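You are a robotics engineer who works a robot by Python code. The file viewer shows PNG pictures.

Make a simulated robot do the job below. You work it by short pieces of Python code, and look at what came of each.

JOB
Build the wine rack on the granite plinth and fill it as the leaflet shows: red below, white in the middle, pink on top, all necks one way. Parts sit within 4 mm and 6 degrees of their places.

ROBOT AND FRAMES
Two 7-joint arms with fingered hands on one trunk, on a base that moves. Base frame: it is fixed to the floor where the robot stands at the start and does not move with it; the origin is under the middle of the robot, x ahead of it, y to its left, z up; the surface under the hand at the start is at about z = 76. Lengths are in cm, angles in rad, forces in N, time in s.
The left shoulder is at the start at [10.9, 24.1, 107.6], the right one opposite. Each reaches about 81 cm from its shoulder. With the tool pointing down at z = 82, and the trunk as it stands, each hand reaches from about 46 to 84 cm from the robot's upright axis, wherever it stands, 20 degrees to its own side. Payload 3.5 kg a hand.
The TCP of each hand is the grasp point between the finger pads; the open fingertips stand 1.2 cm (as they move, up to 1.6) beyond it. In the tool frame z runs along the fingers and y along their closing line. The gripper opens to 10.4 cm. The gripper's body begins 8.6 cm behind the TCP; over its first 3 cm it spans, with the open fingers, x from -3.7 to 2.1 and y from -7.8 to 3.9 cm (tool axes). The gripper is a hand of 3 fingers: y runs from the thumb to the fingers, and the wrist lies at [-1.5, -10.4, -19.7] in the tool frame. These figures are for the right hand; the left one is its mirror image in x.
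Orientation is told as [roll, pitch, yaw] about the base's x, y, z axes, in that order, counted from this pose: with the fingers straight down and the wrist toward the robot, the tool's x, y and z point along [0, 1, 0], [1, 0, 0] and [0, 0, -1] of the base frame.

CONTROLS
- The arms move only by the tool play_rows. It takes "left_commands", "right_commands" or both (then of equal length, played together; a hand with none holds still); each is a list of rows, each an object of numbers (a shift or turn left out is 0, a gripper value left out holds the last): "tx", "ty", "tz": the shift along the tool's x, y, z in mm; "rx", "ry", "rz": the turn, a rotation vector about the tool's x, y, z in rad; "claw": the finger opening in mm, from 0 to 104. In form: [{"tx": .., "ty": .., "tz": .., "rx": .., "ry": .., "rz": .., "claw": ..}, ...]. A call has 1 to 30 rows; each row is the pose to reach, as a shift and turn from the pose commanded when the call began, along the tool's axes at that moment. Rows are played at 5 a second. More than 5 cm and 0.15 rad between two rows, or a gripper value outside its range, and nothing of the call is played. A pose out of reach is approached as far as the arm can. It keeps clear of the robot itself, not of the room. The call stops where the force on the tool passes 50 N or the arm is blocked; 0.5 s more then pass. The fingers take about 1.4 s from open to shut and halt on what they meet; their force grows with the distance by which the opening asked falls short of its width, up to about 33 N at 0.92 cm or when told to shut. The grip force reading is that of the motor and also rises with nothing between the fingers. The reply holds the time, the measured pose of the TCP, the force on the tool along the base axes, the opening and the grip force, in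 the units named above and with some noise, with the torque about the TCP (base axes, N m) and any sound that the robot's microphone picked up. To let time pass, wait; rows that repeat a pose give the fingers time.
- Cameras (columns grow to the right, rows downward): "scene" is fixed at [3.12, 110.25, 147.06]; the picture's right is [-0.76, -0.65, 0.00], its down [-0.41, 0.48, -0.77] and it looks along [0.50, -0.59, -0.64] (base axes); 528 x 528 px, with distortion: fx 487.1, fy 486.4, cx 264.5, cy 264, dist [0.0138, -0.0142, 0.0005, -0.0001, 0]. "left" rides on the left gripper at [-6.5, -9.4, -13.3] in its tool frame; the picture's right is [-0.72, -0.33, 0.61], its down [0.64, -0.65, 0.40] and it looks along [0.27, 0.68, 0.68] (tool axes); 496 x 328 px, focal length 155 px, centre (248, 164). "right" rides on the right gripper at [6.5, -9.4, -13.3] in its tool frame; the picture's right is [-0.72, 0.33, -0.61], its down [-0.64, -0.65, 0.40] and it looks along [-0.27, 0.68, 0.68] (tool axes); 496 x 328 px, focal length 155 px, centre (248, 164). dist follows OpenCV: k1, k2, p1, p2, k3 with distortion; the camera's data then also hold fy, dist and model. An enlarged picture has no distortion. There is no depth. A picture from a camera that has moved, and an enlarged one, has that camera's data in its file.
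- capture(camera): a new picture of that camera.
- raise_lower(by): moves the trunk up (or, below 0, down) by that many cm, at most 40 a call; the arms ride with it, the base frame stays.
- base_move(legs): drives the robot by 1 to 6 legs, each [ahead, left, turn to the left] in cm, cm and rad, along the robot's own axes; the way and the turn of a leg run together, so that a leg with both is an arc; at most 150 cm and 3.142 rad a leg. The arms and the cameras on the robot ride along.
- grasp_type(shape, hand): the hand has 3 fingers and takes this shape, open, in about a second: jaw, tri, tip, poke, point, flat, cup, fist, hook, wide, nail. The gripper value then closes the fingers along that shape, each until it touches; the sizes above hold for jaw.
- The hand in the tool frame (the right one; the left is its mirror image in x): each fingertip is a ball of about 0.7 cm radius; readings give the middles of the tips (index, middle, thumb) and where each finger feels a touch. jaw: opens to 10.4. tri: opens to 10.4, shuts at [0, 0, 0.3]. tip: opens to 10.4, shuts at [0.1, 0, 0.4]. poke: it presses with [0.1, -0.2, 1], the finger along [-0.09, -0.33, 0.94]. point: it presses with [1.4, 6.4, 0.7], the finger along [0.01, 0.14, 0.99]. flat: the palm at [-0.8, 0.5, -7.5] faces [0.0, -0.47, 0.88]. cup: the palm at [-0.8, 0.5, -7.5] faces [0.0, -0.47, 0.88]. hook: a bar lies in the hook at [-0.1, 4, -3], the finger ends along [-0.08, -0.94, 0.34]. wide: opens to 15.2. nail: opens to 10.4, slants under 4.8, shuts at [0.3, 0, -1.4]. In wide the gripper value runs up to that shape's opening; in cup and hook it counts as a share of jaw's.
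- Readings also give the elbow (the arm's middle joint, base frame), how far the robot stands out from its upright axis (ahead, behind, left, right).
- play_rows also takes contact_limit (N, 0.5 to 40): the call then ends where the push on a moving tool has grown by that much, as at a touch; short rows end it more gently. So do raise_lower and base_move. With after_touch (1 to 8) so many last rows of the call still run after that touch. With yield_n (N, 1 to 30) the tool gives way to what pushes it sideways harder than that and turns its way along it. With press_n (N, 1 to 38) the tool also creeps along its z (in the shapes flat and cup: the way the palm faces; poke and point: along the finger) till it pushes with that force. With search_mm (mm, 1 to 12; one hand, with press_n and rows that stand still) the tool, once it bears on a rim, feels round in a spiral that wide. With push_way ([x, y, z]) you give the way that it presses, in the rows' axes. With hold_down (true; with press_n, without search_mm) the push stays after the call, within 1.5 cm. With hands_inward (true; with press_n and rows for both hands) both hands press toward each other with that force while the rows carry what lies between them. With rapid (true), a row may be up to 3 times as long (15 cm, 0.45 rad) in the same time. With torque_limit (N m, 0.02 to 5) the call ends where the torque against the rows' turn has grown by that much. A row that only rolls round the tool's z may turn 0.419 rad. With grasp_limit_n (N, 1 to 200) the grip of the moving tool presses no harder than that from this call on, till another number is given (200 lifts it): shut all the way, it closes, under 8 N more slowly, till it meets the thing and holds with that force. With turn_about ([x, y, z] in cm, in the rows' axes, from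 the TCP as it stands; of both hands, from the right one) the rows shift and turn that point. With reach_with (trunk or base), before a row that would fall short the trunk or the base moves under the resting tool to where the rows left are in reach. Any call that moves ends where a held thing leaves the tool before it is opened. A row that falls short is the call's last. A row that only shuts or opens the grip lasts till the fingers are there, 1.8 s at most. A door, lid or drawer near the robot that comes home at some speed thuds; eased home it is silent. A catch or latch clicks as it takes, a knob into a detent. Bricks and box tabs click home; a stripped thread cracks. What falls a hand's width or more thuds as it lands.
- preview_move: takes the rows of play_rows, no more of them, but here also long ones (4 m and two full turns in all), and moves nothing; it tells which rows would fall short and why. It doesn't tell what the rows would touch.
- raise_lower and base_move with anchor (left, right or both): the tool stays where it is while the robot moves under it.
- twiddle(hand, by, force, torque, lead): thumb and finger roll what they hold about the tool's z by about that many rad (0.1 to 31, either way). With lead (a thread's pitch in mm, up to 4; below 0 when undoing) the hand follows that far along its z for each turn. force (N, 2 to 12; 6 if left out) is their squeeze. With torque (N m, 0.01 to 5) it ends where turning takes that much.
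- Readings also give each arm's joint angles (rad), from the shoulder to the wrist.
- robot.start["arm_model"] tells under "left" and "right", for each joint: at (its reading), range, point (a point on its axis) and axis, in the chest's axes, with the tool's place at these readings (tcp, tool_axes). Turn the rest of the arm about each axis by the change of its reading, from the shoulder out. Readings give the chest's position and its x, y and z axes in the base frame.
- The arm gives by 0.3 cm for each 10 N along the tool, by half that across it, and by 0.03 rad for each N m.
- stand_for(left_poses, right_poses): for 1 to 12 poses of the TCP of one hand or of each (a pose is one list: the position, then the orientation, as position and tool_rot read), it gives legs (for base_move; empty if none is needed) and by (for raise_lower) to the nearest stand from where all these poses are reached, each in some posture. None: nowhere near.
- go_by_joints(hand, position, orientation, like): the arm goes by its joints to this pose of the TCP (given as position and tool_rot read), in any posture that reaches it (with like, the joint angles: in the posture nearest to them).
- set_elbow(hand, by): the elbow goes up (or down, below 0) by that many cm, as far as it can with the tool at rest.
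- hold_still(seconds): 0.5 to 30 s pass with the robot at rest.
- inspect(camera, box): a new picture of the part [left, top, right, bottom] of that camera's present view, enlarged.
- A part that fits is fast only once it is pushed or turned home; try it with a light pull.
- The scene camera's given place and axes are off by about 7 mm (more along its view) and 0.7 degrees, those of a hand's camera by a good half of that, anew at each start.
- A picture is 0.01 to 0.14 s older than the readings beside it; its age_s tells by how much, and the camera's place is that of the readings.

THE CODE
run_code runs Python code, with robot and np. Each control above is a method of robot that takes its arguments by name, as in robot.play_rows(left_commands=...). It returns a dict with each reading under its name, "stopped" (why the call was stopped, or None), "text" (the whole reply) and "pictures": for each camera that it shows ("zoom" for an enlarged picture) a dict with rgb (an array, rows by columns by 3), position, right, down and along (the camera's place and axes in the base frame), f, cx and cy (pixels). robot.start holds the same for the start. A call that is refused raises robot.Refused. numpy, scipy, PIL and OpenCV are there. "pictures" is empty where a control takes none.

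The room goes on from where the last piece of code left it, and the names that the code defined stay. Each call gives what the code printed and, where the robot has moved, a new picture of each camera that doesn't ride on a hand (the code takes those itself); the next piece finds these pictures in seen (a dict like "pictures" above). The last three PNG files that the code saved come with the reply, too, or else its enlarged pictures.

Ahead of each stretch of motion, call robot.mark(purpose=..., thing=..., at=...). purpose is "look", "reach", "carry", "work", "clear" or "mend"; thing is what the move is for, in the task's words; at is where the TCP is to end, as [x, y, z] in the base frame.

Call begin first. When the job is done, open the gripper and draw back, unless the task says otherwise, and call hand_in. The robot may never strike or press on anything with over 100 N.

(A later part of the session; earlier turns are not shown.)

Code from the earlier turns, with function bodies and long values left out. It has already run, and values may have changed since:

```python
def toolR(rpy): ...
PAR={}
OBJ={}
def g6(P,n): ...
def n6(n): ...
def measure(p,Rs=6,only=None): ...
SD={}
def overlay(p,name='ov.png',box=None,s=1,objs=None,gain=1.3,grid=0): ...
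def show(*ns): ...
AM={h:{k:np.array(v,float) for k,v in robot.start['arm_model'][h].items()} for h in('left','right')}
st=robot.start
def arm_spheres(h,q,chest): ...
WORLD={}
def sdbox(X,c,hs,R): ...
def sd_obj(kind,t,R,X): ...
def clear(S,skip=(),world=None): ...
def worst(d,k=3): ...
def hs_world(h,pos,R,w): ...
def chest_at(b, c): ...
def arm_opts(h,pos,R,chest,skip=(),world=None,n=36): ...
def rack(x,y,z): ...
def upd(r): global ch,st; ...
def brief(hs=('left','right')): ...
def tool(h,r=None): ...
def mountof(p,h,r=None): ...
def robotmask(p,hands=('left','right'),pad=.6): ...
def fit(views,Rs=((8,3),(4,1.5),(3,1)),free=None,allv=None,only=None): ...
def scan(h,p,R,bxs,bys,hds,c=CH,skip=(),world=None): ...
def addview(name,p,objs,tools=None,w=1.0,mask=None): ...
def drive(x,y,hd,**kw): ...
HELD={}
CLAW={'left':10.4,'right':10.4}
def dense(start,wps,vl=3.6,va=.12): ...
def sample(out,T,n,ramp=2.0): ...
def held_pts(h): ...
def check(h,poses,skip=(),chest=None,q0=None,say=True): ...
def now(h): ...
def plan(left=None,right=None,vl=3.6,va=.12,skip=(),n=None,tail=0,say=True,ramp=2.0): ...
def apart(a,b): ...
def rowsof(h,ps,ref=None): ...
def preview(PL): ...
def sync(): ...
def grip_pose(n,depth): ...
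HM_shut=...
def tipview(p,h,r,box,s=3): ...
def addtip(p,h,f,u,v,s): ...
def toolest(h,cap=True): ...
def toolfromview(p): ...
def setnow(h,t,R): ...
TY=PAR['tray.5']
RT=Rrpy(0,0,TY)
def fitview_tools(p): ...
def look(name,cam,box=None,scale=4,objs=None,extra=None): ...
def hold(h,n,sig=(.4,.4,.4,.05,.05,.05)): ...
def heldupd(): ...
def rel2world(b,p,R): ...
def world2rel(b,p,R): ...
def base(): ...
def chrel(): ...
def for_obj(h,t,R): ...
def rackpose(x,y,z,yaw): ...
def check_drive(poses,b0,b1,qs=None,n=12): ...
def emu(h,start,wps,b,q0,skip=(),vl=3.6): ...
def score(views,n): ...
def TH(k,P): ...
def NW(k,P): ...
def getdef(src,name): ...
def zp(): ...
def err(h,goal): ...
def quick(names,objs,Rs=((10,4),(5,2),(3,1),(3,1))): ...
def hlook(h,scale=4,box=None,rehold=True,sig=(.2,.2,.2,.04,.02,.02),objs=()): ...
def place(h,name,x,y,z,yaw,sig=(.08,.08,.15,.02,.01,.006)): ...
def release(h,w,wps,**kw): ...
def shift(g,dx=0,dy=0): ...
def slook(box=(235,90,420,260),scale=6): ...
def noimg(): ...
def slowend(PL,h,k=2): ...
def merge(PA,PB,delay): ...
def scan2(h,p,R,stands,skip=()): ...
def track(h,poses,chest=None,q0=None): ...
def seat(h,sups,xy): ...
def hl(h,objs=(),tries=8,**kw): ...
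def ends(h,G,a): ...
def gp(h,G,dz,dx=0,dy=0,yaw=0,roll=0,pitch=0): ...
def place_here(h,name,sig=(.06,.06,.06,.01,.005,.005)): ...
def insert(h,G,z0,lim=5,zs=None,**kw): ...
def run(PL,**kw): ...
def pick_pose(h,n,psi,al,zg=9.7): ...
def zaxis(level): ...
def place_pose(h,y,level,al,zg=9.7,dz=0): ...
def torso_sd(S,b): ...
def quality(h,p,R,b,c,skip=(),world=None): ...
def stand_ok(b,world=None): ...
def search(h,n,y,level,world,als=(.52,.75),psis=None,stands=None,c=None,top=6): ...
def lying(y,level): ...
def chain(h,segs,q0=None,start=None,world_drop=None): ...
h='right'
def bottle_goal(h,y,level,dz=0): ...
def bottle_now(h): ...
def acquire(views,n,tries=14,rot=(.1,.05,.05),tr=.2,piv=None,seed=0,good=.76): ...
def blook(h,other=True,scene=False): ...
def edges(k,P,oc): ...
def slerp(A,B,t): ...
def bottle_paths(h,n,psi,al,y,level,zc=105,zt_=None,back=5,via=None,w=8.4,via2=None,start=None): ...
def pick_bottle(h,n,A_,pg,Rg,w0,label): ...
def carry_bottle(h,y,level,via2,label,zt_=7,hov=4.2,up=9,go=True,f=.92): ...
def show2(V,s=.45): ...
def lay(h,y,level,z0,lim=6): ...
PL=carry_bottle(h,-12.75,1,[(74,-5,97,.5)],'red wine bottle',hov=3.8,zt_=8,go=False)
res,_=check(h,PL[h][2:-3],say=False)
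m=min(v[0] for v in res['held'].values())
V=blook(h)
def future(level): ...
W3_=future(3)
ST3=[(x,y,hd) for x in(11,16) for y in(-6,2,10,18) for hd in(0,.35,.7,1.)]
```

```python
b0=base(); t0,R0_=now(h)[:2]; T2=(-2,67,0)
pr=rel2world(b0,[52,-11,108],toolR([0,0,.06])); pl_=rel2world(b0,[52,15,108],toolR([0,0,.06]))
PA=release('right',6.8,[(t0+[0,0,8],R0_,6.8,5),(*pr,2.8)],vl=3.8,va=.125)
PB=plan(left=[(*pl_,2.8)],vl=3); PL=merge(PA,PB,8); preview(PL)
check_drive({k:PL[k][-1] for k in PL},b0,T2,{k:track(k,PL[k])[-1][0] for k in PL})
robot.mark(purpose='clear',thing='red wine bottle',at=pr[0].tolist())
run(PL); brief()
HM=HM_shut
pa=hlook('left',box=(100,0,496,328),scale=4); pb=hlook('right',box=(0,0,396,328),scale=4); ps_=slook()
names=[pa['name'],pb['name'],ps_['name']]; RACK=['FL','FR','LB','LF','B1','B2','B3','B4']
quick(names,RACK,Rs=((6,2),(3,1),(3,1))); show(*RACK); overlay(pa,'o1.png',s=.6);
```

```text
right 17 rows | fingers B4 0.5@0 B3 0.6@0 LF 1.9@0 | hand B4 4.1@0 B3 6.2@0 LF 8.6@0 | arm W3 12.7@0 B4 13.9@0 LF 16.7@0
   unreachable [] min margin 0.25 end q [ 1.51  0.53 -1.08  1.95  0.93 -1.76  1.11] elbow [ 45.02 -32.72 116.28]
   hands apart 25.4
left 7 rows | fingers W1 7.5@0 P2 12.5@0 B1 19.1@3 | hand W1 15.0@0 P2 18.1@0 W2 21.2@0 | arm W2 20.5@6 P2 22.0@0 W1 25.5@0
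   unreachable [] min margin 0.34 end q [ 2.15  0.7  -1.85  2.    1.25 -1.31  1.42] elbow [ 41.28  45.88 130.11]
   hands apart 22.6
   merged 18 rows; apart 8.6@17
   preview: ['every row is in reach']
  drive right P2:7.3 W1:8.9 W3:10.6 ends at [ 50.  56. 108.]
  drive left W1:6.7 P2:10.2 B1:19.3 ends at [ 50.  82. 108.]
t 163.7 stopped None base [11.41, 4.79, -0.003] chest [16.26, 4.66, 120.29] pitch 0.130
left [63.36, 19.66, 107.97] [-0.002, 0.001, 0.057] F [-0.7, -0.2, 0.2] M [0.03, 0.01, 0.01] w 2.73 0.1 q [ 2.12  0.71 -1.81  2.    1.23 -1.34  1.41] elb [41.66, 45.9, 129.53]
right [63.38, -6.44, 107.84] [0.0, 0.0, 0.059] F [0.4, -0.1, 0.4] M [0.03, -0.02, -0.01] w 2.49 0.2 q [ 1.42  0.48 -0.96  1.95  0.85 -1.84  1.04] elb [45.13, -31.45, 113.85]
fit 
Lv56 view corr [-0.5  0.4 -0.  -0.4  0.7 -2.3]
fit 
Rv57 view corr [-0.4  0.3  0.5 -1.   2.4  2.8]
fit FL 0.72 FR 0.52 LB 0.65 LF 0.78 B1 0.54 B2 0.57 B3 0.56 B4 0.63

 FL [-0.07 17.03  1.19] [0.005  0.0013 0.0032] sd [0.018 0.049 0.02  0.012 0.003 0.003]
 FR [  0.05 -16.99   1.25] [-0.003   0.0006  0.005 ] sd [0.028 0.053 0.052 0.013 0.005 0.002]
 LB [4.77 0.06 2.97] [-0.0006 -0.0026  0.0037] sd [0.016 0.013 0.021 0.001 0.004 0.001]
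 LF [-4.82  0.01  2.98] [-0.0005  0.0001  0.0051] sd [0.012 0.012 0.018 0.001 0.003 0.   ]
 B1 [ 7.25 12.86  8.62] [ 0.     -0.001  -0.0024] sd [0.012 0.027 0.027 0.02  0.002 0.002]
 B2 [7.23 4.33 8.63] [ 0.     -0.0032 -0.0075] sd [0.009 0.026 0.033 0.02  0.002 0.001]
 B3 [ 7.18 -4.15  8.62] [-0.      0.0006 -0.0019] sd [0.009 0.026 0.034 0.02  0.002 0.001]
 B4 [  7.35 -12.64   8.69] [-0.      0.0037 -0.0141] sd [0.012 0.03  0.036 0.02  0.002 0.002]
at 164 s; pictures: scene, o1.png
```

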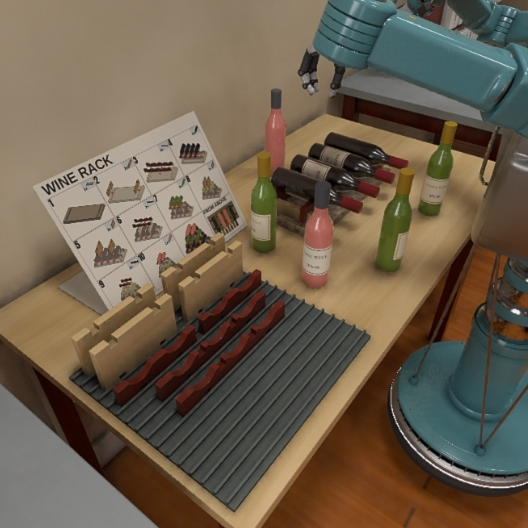

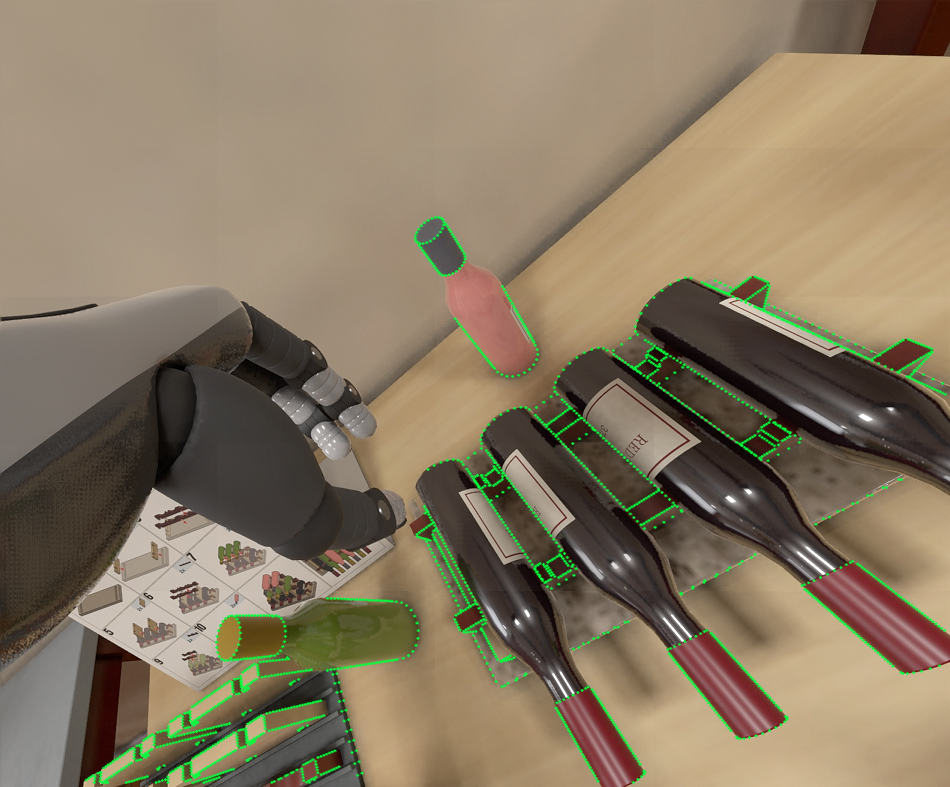

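```python
sync(); gl,Rg=grip_pose('U1',1.4); gr,_=grip_pose('U3',1.4)
robot.mark(purpose='reach',thing='two uprights',at=gr.tolist())
drive(*T2); brief()
pa=hlook('left',scale=3); pb=hlook('right',scale=3)
PL=plan(left=[(gl+[0,0,12],Rg,2.7,8),(gl,Rg,2.7)],right=[(gr+[0,0,12],Rg,2.7,8),(gr,Rg,2.7)],vl=3.4,ramp=3); preview(PL); noimg()
```

```text
t 167.5 stopped None base [-1.88, 66.9, 0.003] chest [2.99, 66.72, 120.4] pitch 0.130
left [50.02, 82.15, 108.06] [-0.001, 0.0, 0.065] F [0.3, 0.5, -0.8] M [0.01, 0.0, 0.01] w 2.73 0.2 q [ 2.12  0.71 -1.81  2.    1.23 -1.34  1.41] elb [27.59, 108.19, 129.48]
right [50.06, 56.05, 107.81] [0.0, -0.002, 0.069] F [-0.5, -0.7, 0.0] M [-0.03, -0.01, 0.02] w 2.66 0.1 q [ 1.42  0.48 -0.96  1.95  0.85 -1.84  1.04] elb [32.22, 30.73, 113.72]
fit 
Lv59 view corr [-0.5 -0.3 -0.8 -1.8 -0.6 -0.9]
fit 
Rv60 view corr [-0.6  1.   0.1 -0.3 -1.8  1.4]
left 10 rows | fingers U2 0.3@9 U1 0.6@8 S1 3.6@9 | hand U1 5.5@9 U2 5.9@9 U3 12.1@9 | arm U1 16.0@9 U2 18.5@9 M2 19.1@9
   unreachable [] min margin 0.53 end q [ 1.64  0.47 -1.99  1.54  0.79 -0.97  1.54] elbow [ 32.93 102.03 117.21]
right 10 rows | fingers U4 0.3@9 U3 0.6@8 S2 3.6@9 | hand U3 5.5@9 U4 5.9@9 P2 10.7@9 | arm P2 3.3@9 W2 5.2@9 U3 16.0@9
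   unreachable [] min margin 0.23 end q [ 1.2   0.31 -1.32  1.37  0.54 -1.19  1.05] elbow [ 31.32  36.13 106.66]
   hands apart 2.6
   preview: ['every row is in reach']
at 168 s; pictures: scene, none.png
```

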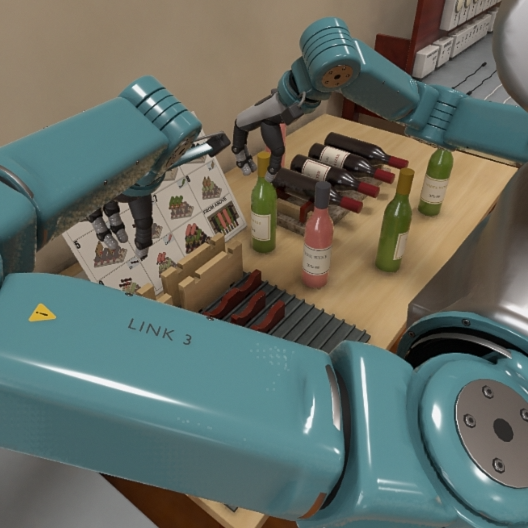

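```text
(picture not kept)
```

```python
robot.mark(purpose='reach',thing='two uprights',at=gr.tolist())
upd(robot.set_elbow(hand='right',by=13)); brief(['right'])
for k in AM: setnow(k,*toolest(k))
PL=plan(left=[(gl+[0,0,12],Rg,2.7,8),(gl,Rg,2.7)],right=[(gr+[0,0,12],Rg,2.7,8),(gr,Rg,2.7)],vl=3.4,ramp=3)
for k in PL: PL[k]+=[PL[k][-1],(*PL[k][-1][:2],0.)]
run(PL,grasp_limit_n=16); brief(); print([st.get(k+'_touch') for k in AM])
for k in AM: setnow(k,*toolest(k))
hold('left','U1'); hold('right','U3'); heldupd(); noimg()
b0=base(); P2_=(12,10.5,0)
cl=rel2world(b0,[53,10,113],toolR([0,0,TY-np.pi/2])); cr=rel2world(b0,[53,-10,113],toolR([0,0,TY+np.pi/2]))
PL=plan(left=[(now('left')[0]+[0,0,16],now('left')[1],0,5),(*cl,0)],right=[(now('right')[0]+[0,0,16],now('right')[1],0,5),(*cr,0)],skip=['tray'],va=.125); preview(PL)
check_drive({k:PL[k][-1] for k in PL},b0,P2_,{k:track(k,PL[k])[-1][0] for k in PL})
```

```text
t 169.0 stopped None base [-1.89, 66.93, 0.003] chest [2.82, 66.75, 120.62] pitch 0.128
right [50.06, 56.05, 107.76] [0.0, -0.002, 0.069] F [-0.1, 0.1, -0.4] M [-0.05, 0.01, 0.04] w 2.66 0.0 q [ 1.93  0.62 -1.61  1.95  1.16 -1.4   1.31] elb [30.26, 27.51, 126.29]
left 10 rows | fingers U2 0.3@9 U1 0.6@8 S1 3.6@9 | hand U1 5.5@9 U2 5.9@9 U3 12.1@9 | arm U1 15.9@9 U2 18.5@9 M2 19.1@9
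   unreachable [] min margin 0.54 end q [ 1.62  0.46 -1.98  1.52  0.79 -0.97  1.53] elbow [ 32.75 101.99 117.06]
right 10 rows | fingers U4 0.3@9 U3 0.6@9 S2 3.6@9 | hand U3 5.5@9 U4 5.9@9 P2 10.7@9 | arm P2 6.0@9 W2 10.8@9 U3 16.0@9
   unreachable [] min margin 0.59 end q [ 1.52  0.31 -1.82  1.36  0.79 -0.98  1.33] elbow [ 33.81  36.27 114.32]
   hands apart 2.6
t 172.8 stopped None base [-1.89, 66.93, 0.003] chest [2.88, 66.78, 120.33] pitch 0.130
left [57.43, 80.45, 85.33] [-0.001, 0.0, 0.067] F [0.6, 0.9, -0.6] M [0.0, 0.01, 0.04] w 1.06 16.2 q [ 1.63  0.48 -1.97  1.54  0.79 -0.98  1.53] elb [32.82, 102.31, 116.64]
right [58.54, 60.5, 85.03] [0.0, -0.002, 0.069] F [-0.1, 0.1, 0.5] M [-0.01, -0.03, 0.01] w 1.03 16.1 q [ 1.53  0.31 -1.83  1.38  0.79 -0.99  1.35] elb [33.97, 36.18, 114.21]
[[[-0.53, 0.69, 0.41], [1.13, 0.75, 0.41], [0.09, -0.81, 0.29]], [[0.61, 0.58, 0.41], [-1.09, 0.59, 0.31], [-0.04, -0.9, 0.29]]]
left U1h43 t [-0.07  0.06  8.35] long [ 1.     0.    -0.001] up [-0.001 -0.001 -1.   ] sd [0 0 0 0 0 0]
right U3h44 t [-0.13  0.2   8.2 ] long [1.    0.004 0.   ] up [ 0.     0.001 -1.   ] sd [0 0 0 0 0 0]
left 18 rows | fingers U2 1.5@0 S1 5.1@0 M2 8.2@0 | hand U2 7.3@0 U4 13.2@0 S1 13.5@0 | held table 2.1@0 U2 3.3@0 S1 3.3@0 | arm U2 19.7@0 M2 20.6@0 M1 20.7@0
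   unreachable [] min margin 0.60 end q [ 1.86  0.57 -1.41  1.36  2.06 -1.34 -0.69] elbow [ 31.27 104.86 124.89]
right 18 rows | fingers U4 1.6@0 S2 4.9@0 M2 8.0@0 | hand U4 7.2@0 P2 11.2@0 U2 13.0@0 | held table 2.1@0 U4 3.3@1 S2 3.3@0 | arm P2 6.8@0 W2 11.3@0 W1 17.5@0
   unreachable [] min margin 0.53 end q [ 1.8   0.5  -1.29  1.26  2.03 -1.47 -0.81] elbow [ 32.45  30.63 123.5 ]
   hands apart 2.6
   preview: ['every row is in reach']
  drive left W1:4.4 P2:5.6 leaflet:15.1 ends at [ 65.   20.5 113. ]
  drive right P2:4.5 W1:4.6 W2:12.1 ends at [ 65.    0.5 113. ]
at 173 s; pictures: scene, none.png
```

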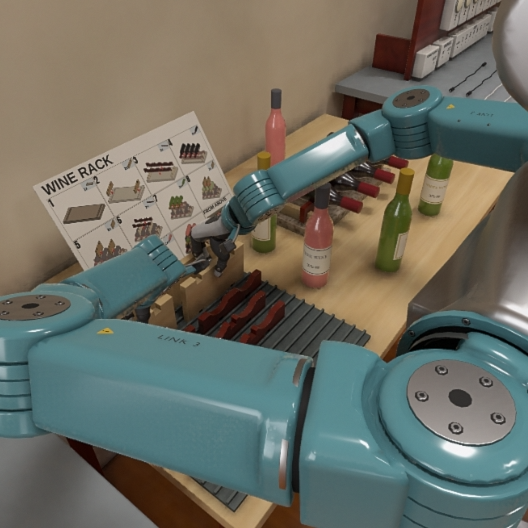

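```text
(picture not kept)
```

```python
cl=rel2world(b0,[53,10,113.5],toolR([0,0,TY-np.pi/2])); cr=rel2world(b0,[53,-10,113.5],toolR([0,0,TY+np.pi/2]))
PL=plan(left=[(now('left')[0]+[0,0,17],now('left')[1],0,5),(*cl,0)],right=[(now('right')[0]+[0,0,17],now('right')[1],0,5),(*cr,0)],skip=['tray'],va=.125,say=False)
robot.mark(purpose='carry',thing='two uprights',at=rack(0,-8.5,89.3).tolist())
run(PL); brief()
assert not st['stopped'] and min(st['left_position'][2],st['right_position'][2])>112.5 and all(k+'_touch' in st for k in AM)
drive(*P2_); brief()
def hl(h,objs=(),tries=10,box=None,**kw):
    import io,contextlib
    with contextlib.redirect_stdout(io.StringIO()):
        p=hlook(h,box=box or ((60,0,496,328) if h=='left' else (0,0,436,328)),objs=objs,**kw); n=HELD[h][0] if h in HELD else None
        if n and score([p['name']],n)<.72:
            acquire([p['name']],n,tries=tries,rot=(.05,.04,.04),tr=.15); quick([p['name']],[n]+list(objs),Rs=((4,1.5),(3,1),(3,1))); setnow(h,*toolfromview(p)); heldupd()
    if n:
        _,k,t,R=HELD[h]; print(p['name'],n,'score %.2f'%score([p['name']],n),'t',t,'x',np.array2string(R[:,0],precision=3),'z',np.array2string(R[:,2],precision=3)); measure(p,3)
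    print('  view corr',np.round(g6(PAR,'v'+p['name'])*[10,10,10,1e3,1e3,1e3],1)); return p
pa=hl('left',tries=20); pb=hl('right',tries=20); show2([pa,pb])
```

```text
t 177.0 stopped None base [-1.89, 66.93, 0.003] chest [2.96, 66.74, 120.07] pitch 0.132
left [51.15, 76.99, 113.57] [-0.001, 0.003, -1.506] F [-0.4, 0.3, -1.2] M [0.0, 0.01, -0.03] w 1.02 16.3 q [ 1.91  0.57 -1.46  1.34  2.11 -1.33 -0.7 ] elb [31.23, 104.7, 125.71]
right [51.47, 56.95, 113.67] [0.004, -0.002, 1.637] F [-0.4, -0.1, -0.4] M [0.0, 0.0, -0.03] w 1.0 15.9 q [ 1.82  0.5  -1.3   1.23  2.06 -1.48 -0.82] elb [32.48, 30.72, 124.06]
t 180.6 stopped None base [11.65, 11.68, -0.017] chest [16.26, 12.06, 120.16] pitch 0.132
left [64.54, 21.6, 113.54] [0.0, 0.004, -1.519] F [-0.7, 0.0, -0.8] M [-0.02, -0.02, 0.01] w 1.06 15.8 q [ 1.91  0.57 -1.46  1.34  2.11 -1.33 -0.7 ] elb [44.9, 49.31, 125.71]
right [64.6, 1.61, 113.49] [0.004, -0.004, 1.619] F [1.1, -0.5, -1.7] M [0.02, -0.03, 0.0] w 0.94 16.1 q [ 1.82  0.5  -1.3   1.24  2.06 -1.48 -0.82] elb [45.23, -24.16, 123.95]
Lv61 U1h45 score 0.84 t [ 0.09 -0.11  8.43] x [ 0.999 -0.027 -0.022] z [-0.022  0.002 -1.   ]
  view corr [ 1.1 -0.   0.7 -0.1  0.6 -2. ]
Rv62 U3h46 score 0.83 t [ 0.04 -0.05  8.23] x [ 1.     0.013 -0.021] z [-0.021 -0.005 -1.   ]
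  view corr [-1.4 -1.6  0.1  0.2  0.1 -0.9]
at 181 s; pictures: scene, o1.png
```

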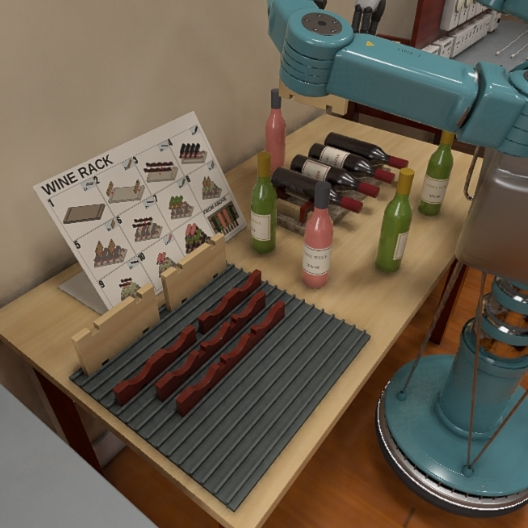

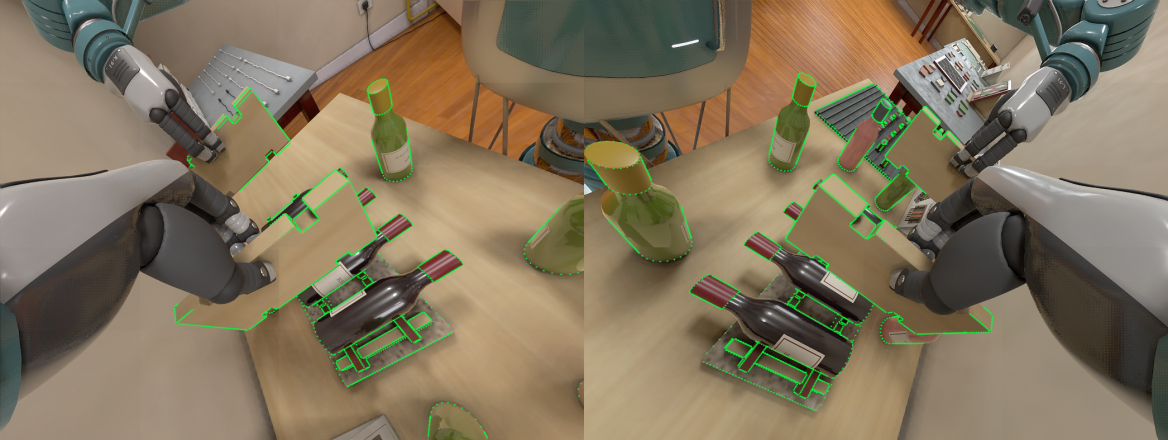

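```python
_measure=measure
def measure(p,Rs=6,only=None):
    ok=[n for n in p['objs'] if not(OBJ[n]['parent'] in AM and p['cam'] in AM and OBJ[n]['parent']!=p['cam'] and OBJ[n]['kind']!='B')]
    ok=[n for n in ok if not only or n in only]
    if ok: _measure(p,Rs,ok)
for v in (pa,pb): setnow(v['cam'],*toolfromview(v))
GL=seat('left',['LF','LB'],(0,8.5)); GR=seat('right',['LF','LB'],(0,-8.5))
tL=for_obj('left',*GL(3.0)); tR=for_obj('right',*GR(3.0))
PL=plan(left=[(tL[0]+[0,0,11],tL[1],0,6),(*tL,0)],right=[(tR[0]+[0,0,11],tR[1],0,6),(*tR,0)],vl=2.8,ramp=3,tail=1)
run(PL); brief()
pa=hl('left'); pb=hl('right'); ends('left',GL,4.8); ends('right',GR,4.8); show2([pa,pb])
```

```text
seat [-0.06  8.54  5.9 ] span 9.59 dz -0.02 yaw-rack 0.0045
  seat [ 0.01 -8.47  5.91] span 9.57 dz -0.02 yaw-rack 0.0045
left 12 rows | fingers B2 4.0@10 B1 4.1@10 LB 8.4@10 | hand W1 9.5@10 B2 11.7@10 B1 12.5@10 | held LF 0.6@10 LB 0.6@10 B2 0.7@10 | arm W1 8.3@10 P2 10.2@10 leaflet 17.0@10
   unreachable [] min margin 0.69 end q [ 1.54  0.5  -1.57  1.3   1.96 -1.01 -0.88] elbow [ 46.2  47.7 115.4]
right 12 rows | fingers B3 3.8@10 B4 3.9@10 LB 8.3@10 | hand B3 11.5@10 B4 12.3@10 B2 14.7@10 | held LF 0.6@10 LB 0.6@10 B4 0.6@9 | arm W3 18.7@10 B4 20.0@10 P1 20.6@10
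   unreachable [] min margin 0.54 end q [ 1.49  0.47 -1.46  1.17  1.94 -1.15 -1.11] elbow [ 45.37 -23.43 114.12]
   hands apart 8.8
t 183.4 stopped None base [11.65, 11.65, -0.017] chest [16.21, 12.0, 120.21] pitch 0.131
left [65.92, 19.09, 92.35] [-0.019, -0.003, -1.526] F [0.5, 0.8, -1.3] M [0.02, 0.01, -0.02] w 1.05 15.7 q [ 1.53  0.5  -1.56  1.29  1.95 -1.01 -0.88] elb [45.96, 47.79, 115.39]
right [66.62, 2.17, 92.02] [-0.023, 0.003, 1.651] F [0.0, 1.2, -1.6] M [-0.02, 0.0, 0.01] w 0.93 15.6 q [ 1.44  0.47 -1.4   1.19  1.89 -1.18 -1.09] elb [44.95, -23.56, 113.19]
Lv63 U1h47 score 0.74 t [ 0.13 -0.13  8.47] x [ 1.    -0.017 -0.022] z [-0.021  0.007 -1.   ]
  view corr [ 1.6 -0.2 -0.9 -0.3  1.1 -2.3]
Rv64 U3h48 score 0.72 t [ 0.04 -0.05  8.24] x [ 1.     0.013 -0.023] z [-0.023 -0.003 -1.   ]
  view corr [-1.3 -0.   0.2 -0.1 -1.5  1.5]
  off mm [ 1.76 -0.69 30.74] mrad [  6.6  -0.6 -10. ]
   end [4.8 0.  0. ] off mm [ 1.8 -1.2 30.8]
   end [-4.8 -0.  -0. ] off mm [ 1.8 -0.2 30.7]
  off mm [-0.93  0.11 30.03] mrad [-0.8  0.1 -1.4]
   end [-4.8 -0.   0. ] off mm [-0.9  0.2 30. ]
   end [ 4.8  0.  -0. ] off mm [-0.9  0.  30. ]
at 183 s; pictures: scene, o1.png
```

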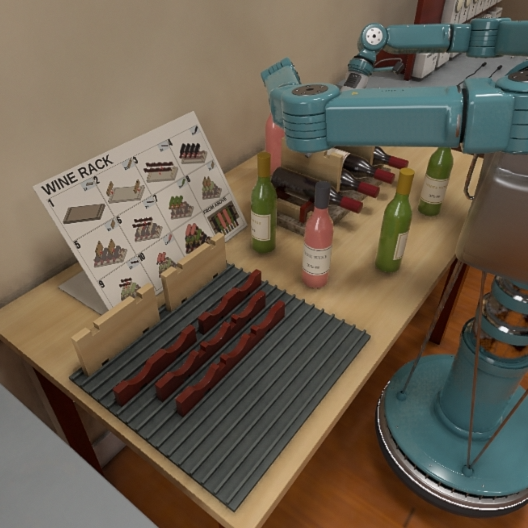

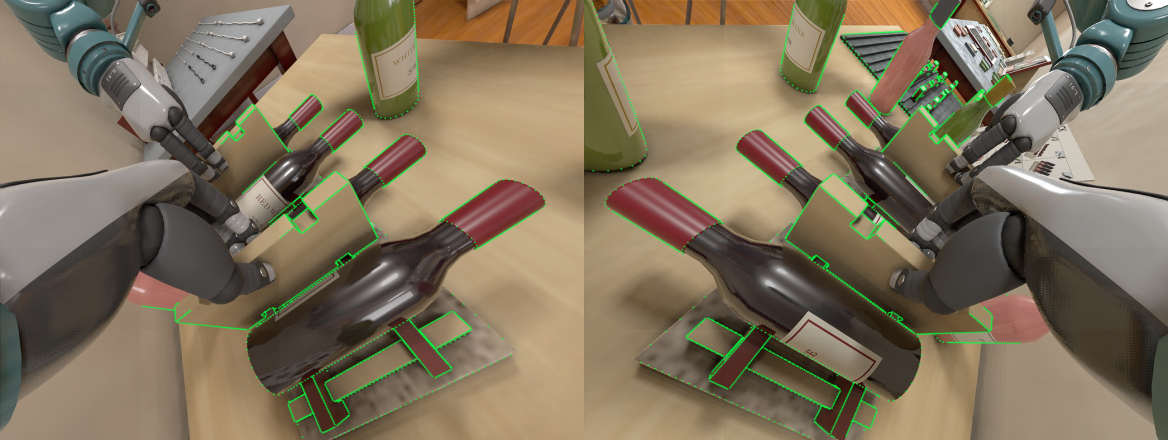

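```python
zs=[29,27,24,20.5,16.5,13,9.5,5.5,2,-.5,-1.8]
r=run({'left':[gp('left',GL,z) for z in zs],'right':[gp('right',GR,z) for z in zs]},contact_limit=5); brief()
pa=hl('left'); pb=hl('right'); ends('left',GL,4.8); ends('right',GR,4.8); show2([pa,pb])
```

```text
STOPPED stopped in row 9 (left hand): the force on the tool changed by as much as was asked; the commanded pose now li
t 185.6 stopped stopped in row 9 (left hand): the force on the tool changed by as much as was asked; the commanded pose now lies on the row's line, as far along as the tool got base [11.66, 11.66, -0.017] chest [16.19, 11.99, 120.21] pitch 0.130
left [65.64, 19.21, 90.47] [-0.026, -0.006, -1.518] F [-0.4, 0.3, 0.4] M [0.01, -0.03, -0.03] w 1.06 15.5 q [ 1.49  0.5  -1.56  1.29  1.93 -0.99 -0.89] elb [45.95, 47.82, 114.01]
right [66.7, 2.18, 89.97] [-0.023, 0.003, 1.652] F [-0.1, -0.2, -0.7] M [0.01, -0.04, 0.0] w 0.92 16.2 q [ 1.41  0.45 -1.39  1.15  1.87 -1.16 -1.13] elb [45.46, -23.13, 112.33]
Lv65 U1h49 score 0.82 t [ 0.16 -0.1   8.42] x [ 1.    -0.012 -0.024] z [-0.024  0.001 -1.   ]
  view corr [ 1.3 -0.6 -0.5 -1.7  0.8 -1.1]
Rv66 U3h50 score 0.85 t [ 0.06 -0.01  8.23] x [ 1.     0.013 -0.023] z [-0.023 -0.009 -1.   ]
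  view corr [ 0.  -1.2 -0.9  0.7  0.2 -0.3]
  off mm [-0.94  0.63 12.83] mrad [-5.6  2.4 -5.2]
   end [4.8 0.  0. ] off mm [-0.9  0.4 12.7]
   end [-4.8 -0.  -0. ] off mm [-0.9  0.9 12.9]
  off mm [0.48 0.67 9.43] mrad [ 5.2  1.  -1.2]
   end [-4.8 -0.   0. ] off mm [0.5 0.7 9.5]
   end [ 4.8  0.  -0. ] off mm [0.5 0.6 9.4]
at 186 s; pictures: scene, o1.png
```

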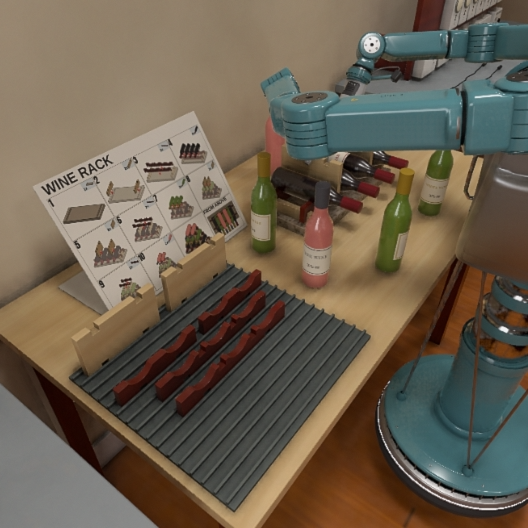

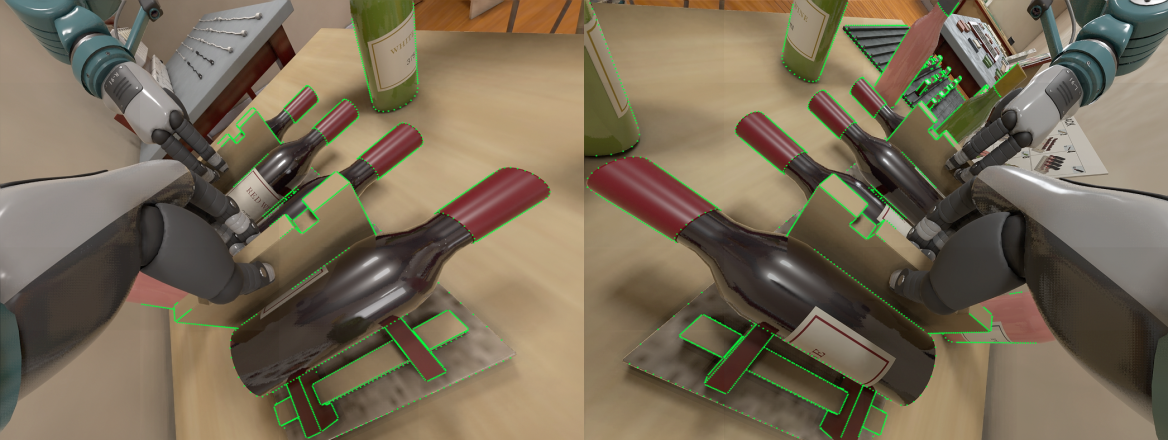

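```python
L_=[gp('left',GL,z,dx,dy) for dx,dy,z in [(0,0,11.8),(.5,-.5,10.8),(.4,-.4,9),(.1,-.1,6),(0,0,3),(0,0,0),(0,0,-1.5)]]
R_=[gp('right',GR,z,.2,.3) for z in (8,6.5,5,3,1.5,0,-1.5)]
r=run({'left':L_,'right':R_},contact_limit=9); brief()
pa=hl('left'); pb=hl('right'); ends('left',GL,4.8); ends('right',GR,4.8); noimg()
```

```text
t 187.2 stopped None base [11.65, 11.66, -0.017] chest [16.18, 12.09, 120.25] pitch 0.130
left [65.68, 19.06, 89.24] [-0.017, -0.004, -1.51] F [-0.5, -0.2, 5.4] M [-0.01, 0.02, -0.02] w 1.06 15.3 q [ 1.47  0.5  -1.56  1.28  1.91 -0.97 -0.89] elb [45.6, 47.4, 113.68]
right [66.66, 2.36, 89.0] [-0.025, 0.003, 1.651] F [0.1, -0.5, 1.7] M [-0.01, -0.01, 0.04] w 0.92 15.8 q [ 1.39  0.44 -1.39  1.13  1.87 -1.15 -1.14] elb [45.01, -22.81, 112.16]
Lv67 U1h51 score 0.81 t [ 0.11 -0.14  8.38] x [ 1.    -0.009 -0.019] z [-0.019  0.006 -1.   ]
  view corr [ 0.9 -0.4 -0.3 -0.3 -0.9 -0.6]
Rv68 U3h52 score 0.84 t [ 0.05 -0.05  8.21] x [ 1.     0.013 -0.021] z [-0.021 -0.004 -1.   ]
  view corr [ 0.   0.6 -0.3  0.9  0.9 -0.6]
  off mm [-0.22 -0.16  1.09] mrad [ 2.6 -1.1  0.8]
   end [4.8 0.  0. ] off mm [-0.2 -0.1  1.1]
   end [-4.8 -0.  -0. ] off mm [-0.2 -0.2  1. ]
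  off mm [0.52 0.93 0.95] mrad [ 1.  -2.7 -1.5]
   end [-4.8 -0.   0. ] off mm [0.5 1.  0.8]
   end [ 4.8  0.  -0. ] off mm [0.5 0.9 1.1]
at 187 s; pictures: scene, none.png
```

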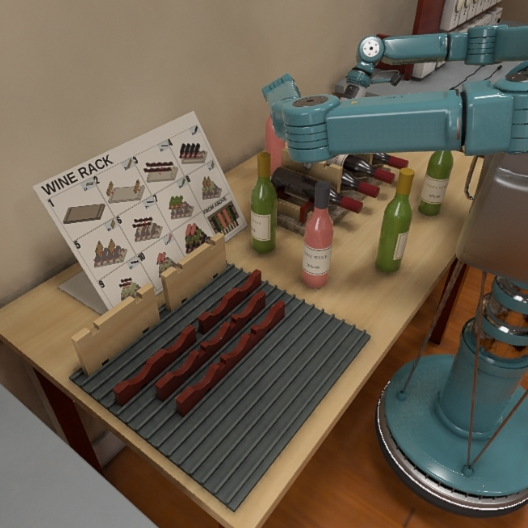

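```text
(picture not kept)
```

```python
place_here('left','UL',sig=(.06,.06,.06,.02,.005,.005)); place_here('right','UR',sig=(.06,.06,.06,.02,.005,.005))
b0=base(); T3=(-3,63,0)
pr=rel2world(b0,[48,-10,108],toolR([0,0,.1])); pl_=rel2world(b0,[48,24,108],toolR([0,0,0]))
tl,Rl=now('left')[:2]; tr_,Rr=now('right')[:2]; CLAW.update(left=3.,right=3.)
PL=plan(left=[(tl+[0,0,12],Rl,3,7),(*pl_,2.7)],right=[(tr_+[0,0,12],Rr,3,7),(*pr,2.7)],vl=3.8,va=.13)
PL={'left':[(tl,Rl,3.)]+PL['left'],'right':[(tr_,Rr,3.)]+PL['right']}
check_drive({k:PL[k][-1] for k in PL},b0,T3,{k:track(k,PL[k])[-1][0] for k in PL})
robot.mark(purpose='clear',thing='two uprights',at=pr[0].tolist())
run(PL); brief()
def survey(objs,s=.6,which=0):
    import io,contextlib
    with contextlib.redirect_stdout(io.StringIO()):
        V=[hlook('left',box=(100,0,496,328),scale=4),hlook('right',box=(0,0,396,328),scale=4),slook((235,70,420,260))]
    names=[v['name'] for v in V]; quick(names,objs,Rs=((7,2.5),(4,1.5),(3,1),(3,1)))
    for v in V[:2]: setnow(v['cam'],*toolfromview(v))
    for n in objs: print(n,np.round(g6(PAR,n)[:3],2),np.round(g6(PAR,n)[3:]*1000),'sd',np.round([SD.get(x,0)*(10 if i<3 else 1000) for i,x in enumerate(n6(n))],1))
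    overlay(V[which],'o1.png',s=s); return V
V=survey(['UL','UR'],which=1)
```

```text
placed UL [-0.09  8.52  4.8 ]
  placed UR [ 0.06 -8.37  4.79]
left 16 rows | fingers UL 0.7@0 B2 2.3@0 B1 2.4@0 | hand UL 7.0@0 W1 8.3@0 B2 10.2@0 | arm W1 7.0@0 P2 9.0@0 leaflet 16.6@0
   unreachable [] min margin 0.34 end q [ 2.12  1.04 -1.78  2.18  1.24 -1.31  1.19] elbow [ 35.2   60.49 126.67]
right 16 rows | fingers UR 0.7@0 B3 2.2@0 B4 2.3@0 | hand UR 6.9@0 B3 10.1@0 B4 11.0@0 | arm UR 17.2@0 W3 17.9@0 B4 18.6@0
   unreachable [] min margin 0.42 end q [ 1.85  0.66 -1.46  2.1   1.14 -1.54  1.33] elbow [ 42.88 -28.54 124.03]
   hands apart 6.8
  drive left W1:6.7 P2:9.7 U4:21.0 ends at [ 45.  87. 108.]
  drive right P2:6.8 W1:12.2 W2:12.4 ends at [ 45.  53. 108.]
t 193.0 stopped None base [11.65, 11.66, -0.017] chest [16.22, 12.05, 120.7] pitch 0.127
left [60.16, 34.84, 107.79] [-0.003, -0.003, -0.017] F [0.2, 0.2, 0.3] M [0.02, 0.02, -0.02] w 2.87 0.0 q [ 1.98  1.06 -1.63  2.18  1.2  -1.36  1.16] elb [35.56, 60.78, 125.19]
right [59.59, 0.86, 107.64] [-0.005, 0.003, 0.085] F [-0.4, 0.1, -0.5] M [0.0, -0.03, -0.01] w 2.77 0.2 q [ 1.85  0.66 -1.48  2.1   1.13 -1.52  1.34] elb [42.87, -28.47, 124.48]
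fit UL 0.85 UR 0.88
UL [-0.09  8.53  4.79] [-3.  1. -0.] sd [0.1 0.2 0.1 2.  0.9 0.7]
UR [ 0.04 -8.41  4.79] [2. 1. 4.] sd [0.2 0.2 0.2 1.8 1.6 1.1]
at 193 s; pictures: scene, o1.png
```

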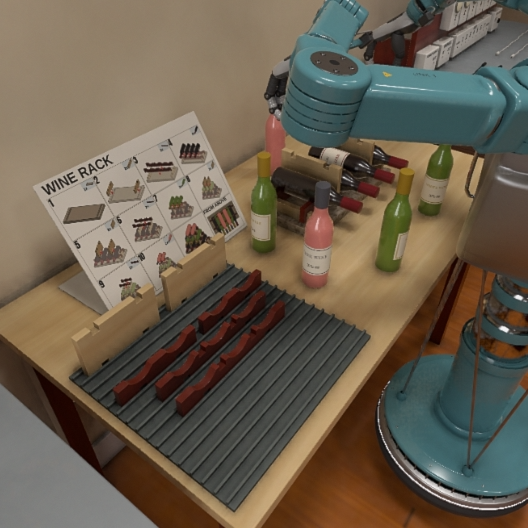

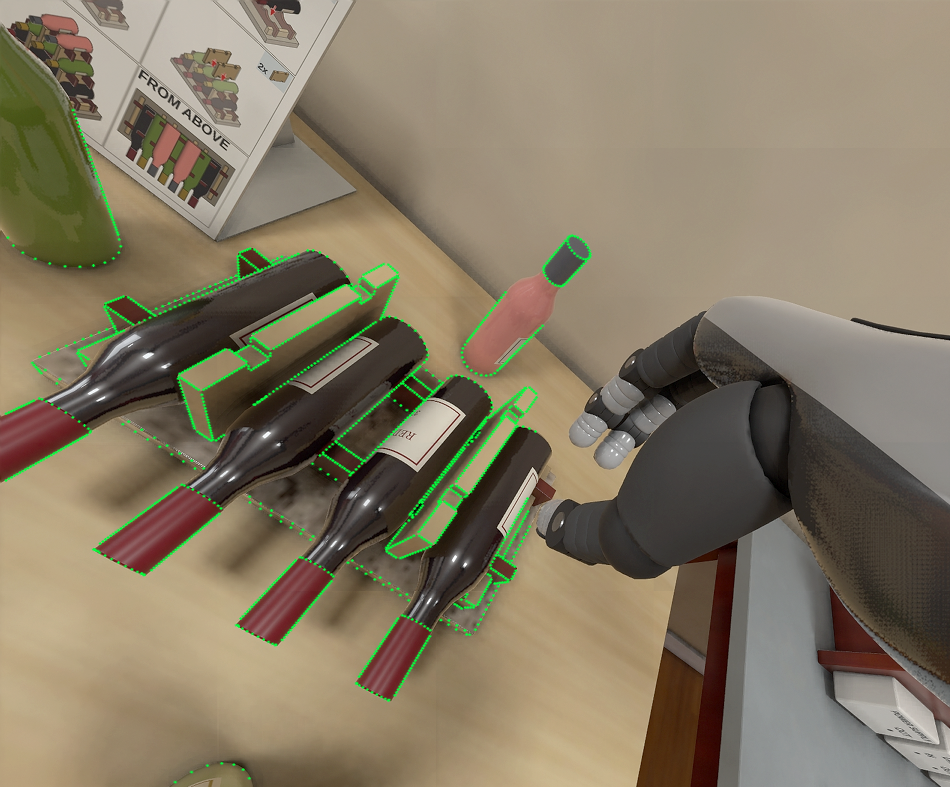

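```python
sync(); gr,Rg=grip_pose('M1',2.1)
robot.mark(purpose='reach',thing='the two middle rails',at=gr.tolist())
drive(*T3); brief()
pa=hlook('left',scale=3,objs=['M1','M2','S1','S2','U2','U4']); pb=hlook('right',scale=3); sync(); show('M1','M2','S1','S2','U2','U4')
gr,Rg=grip_pose('M1',2.1); gr=gr-RT[:,0]*.1
PL=plan(right=[(gr+[0,0,16],Rg,2.6,10),(gr,Rg,2.6)],vl=3.6,ramp=3); preview(PL); noimg()
```

```text
t 196.3 stopped None base [-3.02, 62.23, -0.007] chest [1.97, 62.33, 120.63] pitch 0.127
left [45.63, 85.66, 107.88] [-0.002, 0.001, -0.011] F [0.0, 0.7, -0.4] M [0.01, -0.01, 0.02] w 2.87 0.1 q [ 1.98  1.06 -1.63  2.18  1.2  -1.36  1.16] elb [20.98, 111.24, 124.96]
right [45.44, 51.54, 107.88] [-0.004, 0.003, 0.099] F [1.0, -0.2, 0.6] M [-0.04, -0.04, 0.0] w 2.77 0.1 q [ 1.85  0.66 -1.48  2.1   1.14 -1.52  1.34] elb [29.03, 21.99, 124.33]
fit M1 0.87 M2 0.91 S1 0.95 S2 0.85 U2 0.90 U4 0.85
Lv72 view corr [ 0.4  0.1  0.  -2.   0.2 -0.6]
fit 
Rv73 view corr [-0.8  0.4  0.2 -0.8 -0.   0.1]

 M1 [-2.38  0.03  0.  ] [ 0.      0.     -0.0012] sd [0.024 0.039 0.    0.    0.    0.001]
 M2 [2.32 0.02 0.  ] [ 0.      0.     -0.0013] sd [0.025 0.038 0.    0.    0.    0.001]
 S1 [ 7.02 10.01  0.  ] [ 0.      0.     -0.0019] sd [0.031 0.041 0.    0.    0.    0.002]
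 S2 [ 7.   -9.99  0.  ] [ 0.      0.     -0.0007] sd [0.027 0.042 0.    0.    0.    0.002]
 U2 [16.4 10.   0. ] [0. 0. 0.] sd [0.04  0.039 0.    0.    0.    0.003]
 U4 [16.4  -9.99  0.  ] [ 0.      0.     -0.0012] sd [0.034 0.039 0.    0.    0.    0.002]
right 13 rows | fingers M2 0.1@12 tray 0.3@12 M1 0.5@11 | hand M1 4.8@12 M2 5.3@12 S2 7.9@12 | arm P2 8.5@12 W2 11.5@12 M1 15.4@12
   unreachable [] min margin 0.39 end q [ 1.34 -0.02 -1.91  1.47  0.55 -1.28  1.76] elbow [ 31.76  41.33 109.02]
   hands apart 8.8
   preview: ['every row is in reach']
at 196 s; pictures: scene, none.png
```

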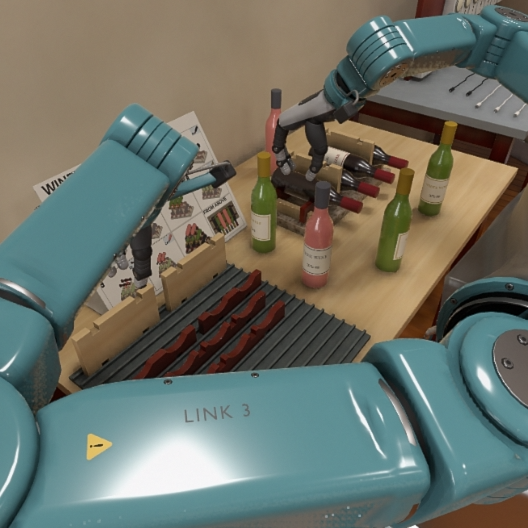

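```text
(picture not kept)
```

```python
PL['right']+=[PL['right'][-1],(gr,Rg,0.)]
run(PL,grasp_limit_n=16); brief(['right']); print(st['right_fingertips'],st.get('right_touch'))
setnow('right',*toolest('right')); hold('right','M1'); heldupd(); noimg()
b0=base(); gl,_=grip_pose('M2',2.1); gl=gl-RT[:,0]*.12; t0,R0_=now('right')[:2]
cr=rel2world(b0,[47,-22,108.5],toolR([0,0,.06]))
setnow('left',*toolfromview(pa))
PA=plan(right=[(t0+[0,0,27],R0_,0,11),(*cr,0)],vl=3.8,skip=['tray'])
PB=plan(left=[(gl+[0,0,16],Rg,2.5,10),(gl,Rg,2.5)],vl=3.6,ramp=3)
PL=merge(PA,PB,10); preview(PL)
```

```text
t 200.7 stopped None base [-3.02, 62.26, -0.007] chest [1.97, 62.34, 120.67] pitch 0.127
right [44.12, 69.49, 78.83] [0.0, -0.003, 0.06] F [-0.3, 0.8, -0.4] M [0.0, -0.03, 0.03] w 0.9 15.8 q [ 1.33 -0.02 -1.9   1.46  0.54 -1.28  1.75] elb [31.77, 41.14, 108.58]
[[0.61, 0.94, 0.41], [-1.02, 1.09, 0.45], [-0.05, -1.3, 0.31]] [[0.61, 0.58, 0.37], [-1.04, 0.63, 0.42], [-0.03, -0.8, 0.29]]
right M1h53 t [-0.05 -0.04  2.02] long [ 1.    -0.003 -0.   ] up [-0.     0.002 -1.   ] sd [0 0 0 0 0 0]
right 16 rows | fingers M2 1.1@0 table 3.1@0 S2 5.2@0 | hand M2 6.6@0 S2 8.9@0 S1 9.0@0 | held table 2.2@0 M2 3.3@0 P2 5.0@10 | arm P2 8.7@0 W2 11.6@0 tray 17.8@0
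   unreachable [] min margin 0.28 end q [ 1.77  1.05 -1.36  2.23  1.19 -1.48  1.12] elbow [ 21.11  13.46 122.33]
   hands apart 4.0
left 13 rows | fingers S1 0.2@12 S2 0.2@12 tray 0.3@12 | hand M2 4.8@12 S1 5.3@12 S2 5.4@12 | arm M2 15.4@12 tray 16.4@12 table 17.7@12
   unreachable [] min margin 0.34 end q [ 1.41  0.37 -1.94  1.66  0.53 -1.18  1.78] elbow [ 31.7   94.74 111.22]
   hands apart -5.4
   merged 23 rows; apart 4.0@6
   preview: ['every row is in reach']
at 201 s; pictures: scene, none.png
```

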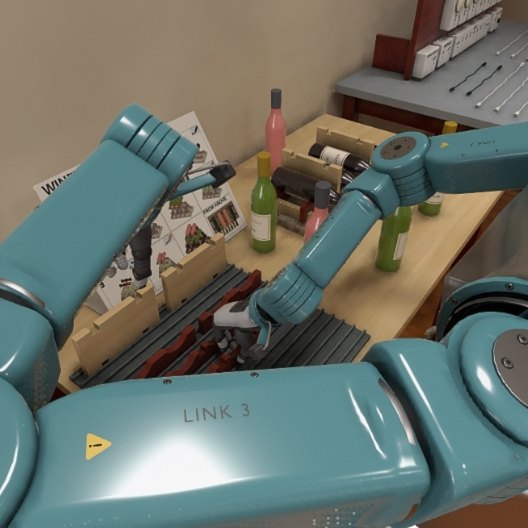

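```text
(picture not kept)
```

```python
PA=plan(right=[(t0+[0,0,6],R0_,0,3),(t0+[0,-6,28],R0_,0,9),(*cr,0)],vl=3.8,skip=['tray'])
PL=merge(PA,PB,9)
assert min(apart(x,y) for x,y in zip(PL['left'],PL['right']))>4
for k in PL: PL[k]+=[PL[k][-1],(*PL[k][-1][:2],0.)]
robot.mark(purpose='reach',thing='second middle rail',at=gl.tolist())
run(PL,grasp_limit_n=16); brief(); print(st['left_fingertips'],st.get('left_touch'))
setnow('left',*toolest('left')); hold('left','M2'); heldupd(); noimg()
t0,R0_=now('left')[:2]; P3_=(11,8,0)
cl=rel2world(b0,[56,6,108],toolR([0,0,.06]))
PL=plan(left=[(t0+[0,0,20],R0_,0,10),(*cl,0)],vl=3.8,skip=['tray']); preview(PL)
ql=track('left',PL['left'])[-1][0]
check_drive({'left':PL['left'][-1],'right':(*tool('right'),1.4)},b0,P3_,{'left':ql})
```

```text
right 15 rows | fingers M2 1.2@0 table 3.1@0 S2 5.2@0 | hand M2 6.6@0 S2 8.9@0 S1 9.0@0 | held table 2.2@0 M2 3.3@0 P2 5.2@8 | arm P2 8.7@0 W2 11.6@0 tray 17.8@0
   unreachable [] min margin 0.28 end q [ 1.8   1.05 -1.39  2.23  1.19 -1.47  1.13] elbow [ 21.    13.42 122.75]
   hands apart 6.6
   merged 22 rows; apart 6.6@6
t 207.0 stopped None base [-3.02, 62.26, -0.007] chest [1.97, 62.37, 120.73] pitch 0.127
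left [48.64, 69.9, 78.85] [0.0, -0.001, 0.066] F [-0.8, 0.4, -0.1] M [-0.02, 0.01, 0.02] w 1.01 16.4 q [ 1.38  0.38 -1.91  1.66  0.51 -1.19  1.75] elb [31.23, 94.67, 111.06]
right [43.92, 40.05, 108.19] [-0.005, 0.001, 0.054] F [-0.1, -0.1, -1.1] M [0.02, 0.0, 0.01] w 0.9 15.6 q [ 1.81  1.04 -1.41  2.23  1.19 -1.47  1.13] elb [21.27, 13.68, 123.13]
[[-0.65, 1.07, 0.38], [1.09, 1.26, 0.31], [-0.02, -1.15, 0.16]] [[-0.58, 0.72, 0.44], [1.1, 0.78, 0.22], [0.03, -0.72, 0.36]]
right M1h53 t [-0.05 -0.04  2.02] long [ 1.    -0.003 -0.   ] up [-0.     0.002 -1.   ] sd [0 0 0 0 0 0]
left M2h54 t [-0.12  0.06  1.94] long [1.    0.001 0.   ] up [ 0. -0. -1.] sd [0 0 0 0 0 0]
left 10 rows | fingers S1 1.1@0 S2 1.2@0 table 3.0@0 | hand S1 6.5@0 S2 6.7@0 tray 9.7@0 | held table 2.1@0 S1 3.3@0 S2 3.3@0 | arm tray 17.7@0 table 19.0@0 S1 19.0@0
   unreachable [] min margin 0.52 end q [ 1.89  0.38 -1.58  1.69  1.12 -1.48  1.38] elbow [ 32.61  94.94 126.  ]
   hands apart 6.6
   preview: ['every row is in reach']
  drive left W1:5.8 P2:10.0 UR:15.4 ends at [ 67.  14. 108.]
  drive right P2:5.9 W2:8.1 W3:10.7 ends at [ 58.09 -13.88 108.19]
at 207 s; pictures: scene, none.png
```

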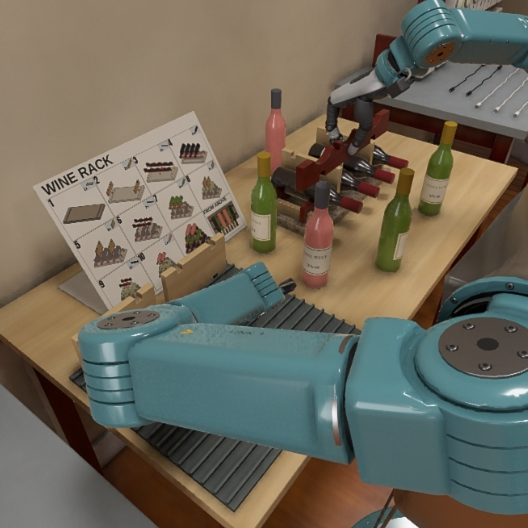

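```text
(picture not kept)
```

```python
robot.mark(purpose='carry',thing='the two middle rails',at=rack(4.8,0,90.3).tolist())
run(PL); brief(['left'])
assert not st['stopped'] and st['left_position'][2]>107 and all(k+'_touch' in st for k in AM)
drive(*P3_); brief()
p=hl('left',tries=20,objs=['UL','UR']); show('UL','UR'); overlay(p,'o1.png',s=.5)
G=seat('left',['UL','UR'],(4.8,0)); tL=for_obj('left',*G(3.0))
PL=plan(left=[(tL[0]+[0,0,9],tL[1],0,6),(*tL,0)],vl=3,ramp=2.5,tail=1); preview(PL)
```

```text
t 209.5 stopped None base [-3.02, 62.26, -0.007] chest [1.81, 62.24, 121.13] pitch 0.124
left [53.04, 67.77, 108.14] [-0.002, 0.001, 0.059] F [0.8, -0.4, -1.3] M [0.0, 0.0, -0.04] w 0.96 15.5 q [ 1.89  0.38 -1.58  1.68  1.12 -1.48  1.38] elb [32.64, 94.7, 126.25]
t 212.8 stopped None base [11.53, 8.57, -0.022] chest [15.81, 8.4, 121.02] pitch 0.124
left [67.09, 13.2, 108.17] [-0.002, 0.001, 0.042] F [-0.6, -0.3, -0.3] M [-0.06, 0.01, 0.01] w 0.96 15.8 q [ 1.89  0.38 -1.58  1.68  1.12 -1.48  1.38] elb [46.96, 40.12, 126.36]
right [57.49, -14.4, 108.35] [-0.004, 0.002, 0.037] F [0.1, 0.6, -0.9] M [-0.02, -0.03, -0.01] w 0.84 15.9 q [ 1.8   1.04 -1.41  2.23  1.18 -1.46  1.13] elb [34.27, -40.77, 123.33]
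Lv74 M2h55 score 0.78 t [-0.   -0.14  1.96] x [ 0.999  0.029 -0.019] z [-0.02   0.033 -0.999]
  view corr [-0.6  0.1 -0.4 -0.8 -0.5 -1. ]

 UL [-0.07  8.56  4.8 ] [ 0.0022 -0.0033 -0.0011] sd [0.017 0.043 0.043 0.005 0.002 0.002]
 UR [-0.   -8.4   4.82] [0.0034 0.0039 0.0035] sd [0.014 0.013 0.032 0.002 0.002 0.001]
  seat [ 4.77  0.06 13.33] span 16.95 dz -0.02 yaw-rack 0.0078
left 9 rows | fingers B2 5.1@7 B3 5.3@7 UL 6.3@7 | hand P1 9.3@7 UL 11.4@7 UR 12.3@7 | held UR 0.6@7 UL 0.6@7 B4 3.6@7 | arm P2 12.8@7 W2 14.8@7 W1 15.4@7
   unreachable [] min margin 0.54 end q [ 1.63  0.25 -1.75  1.46  0.83 -1.25  1.53] elbow [ 48.2   36.58 118.2 ]
   hands apart 3.9
   preview: ['every row is in reach']
at 213 s; pictures: scene, o1.png
```

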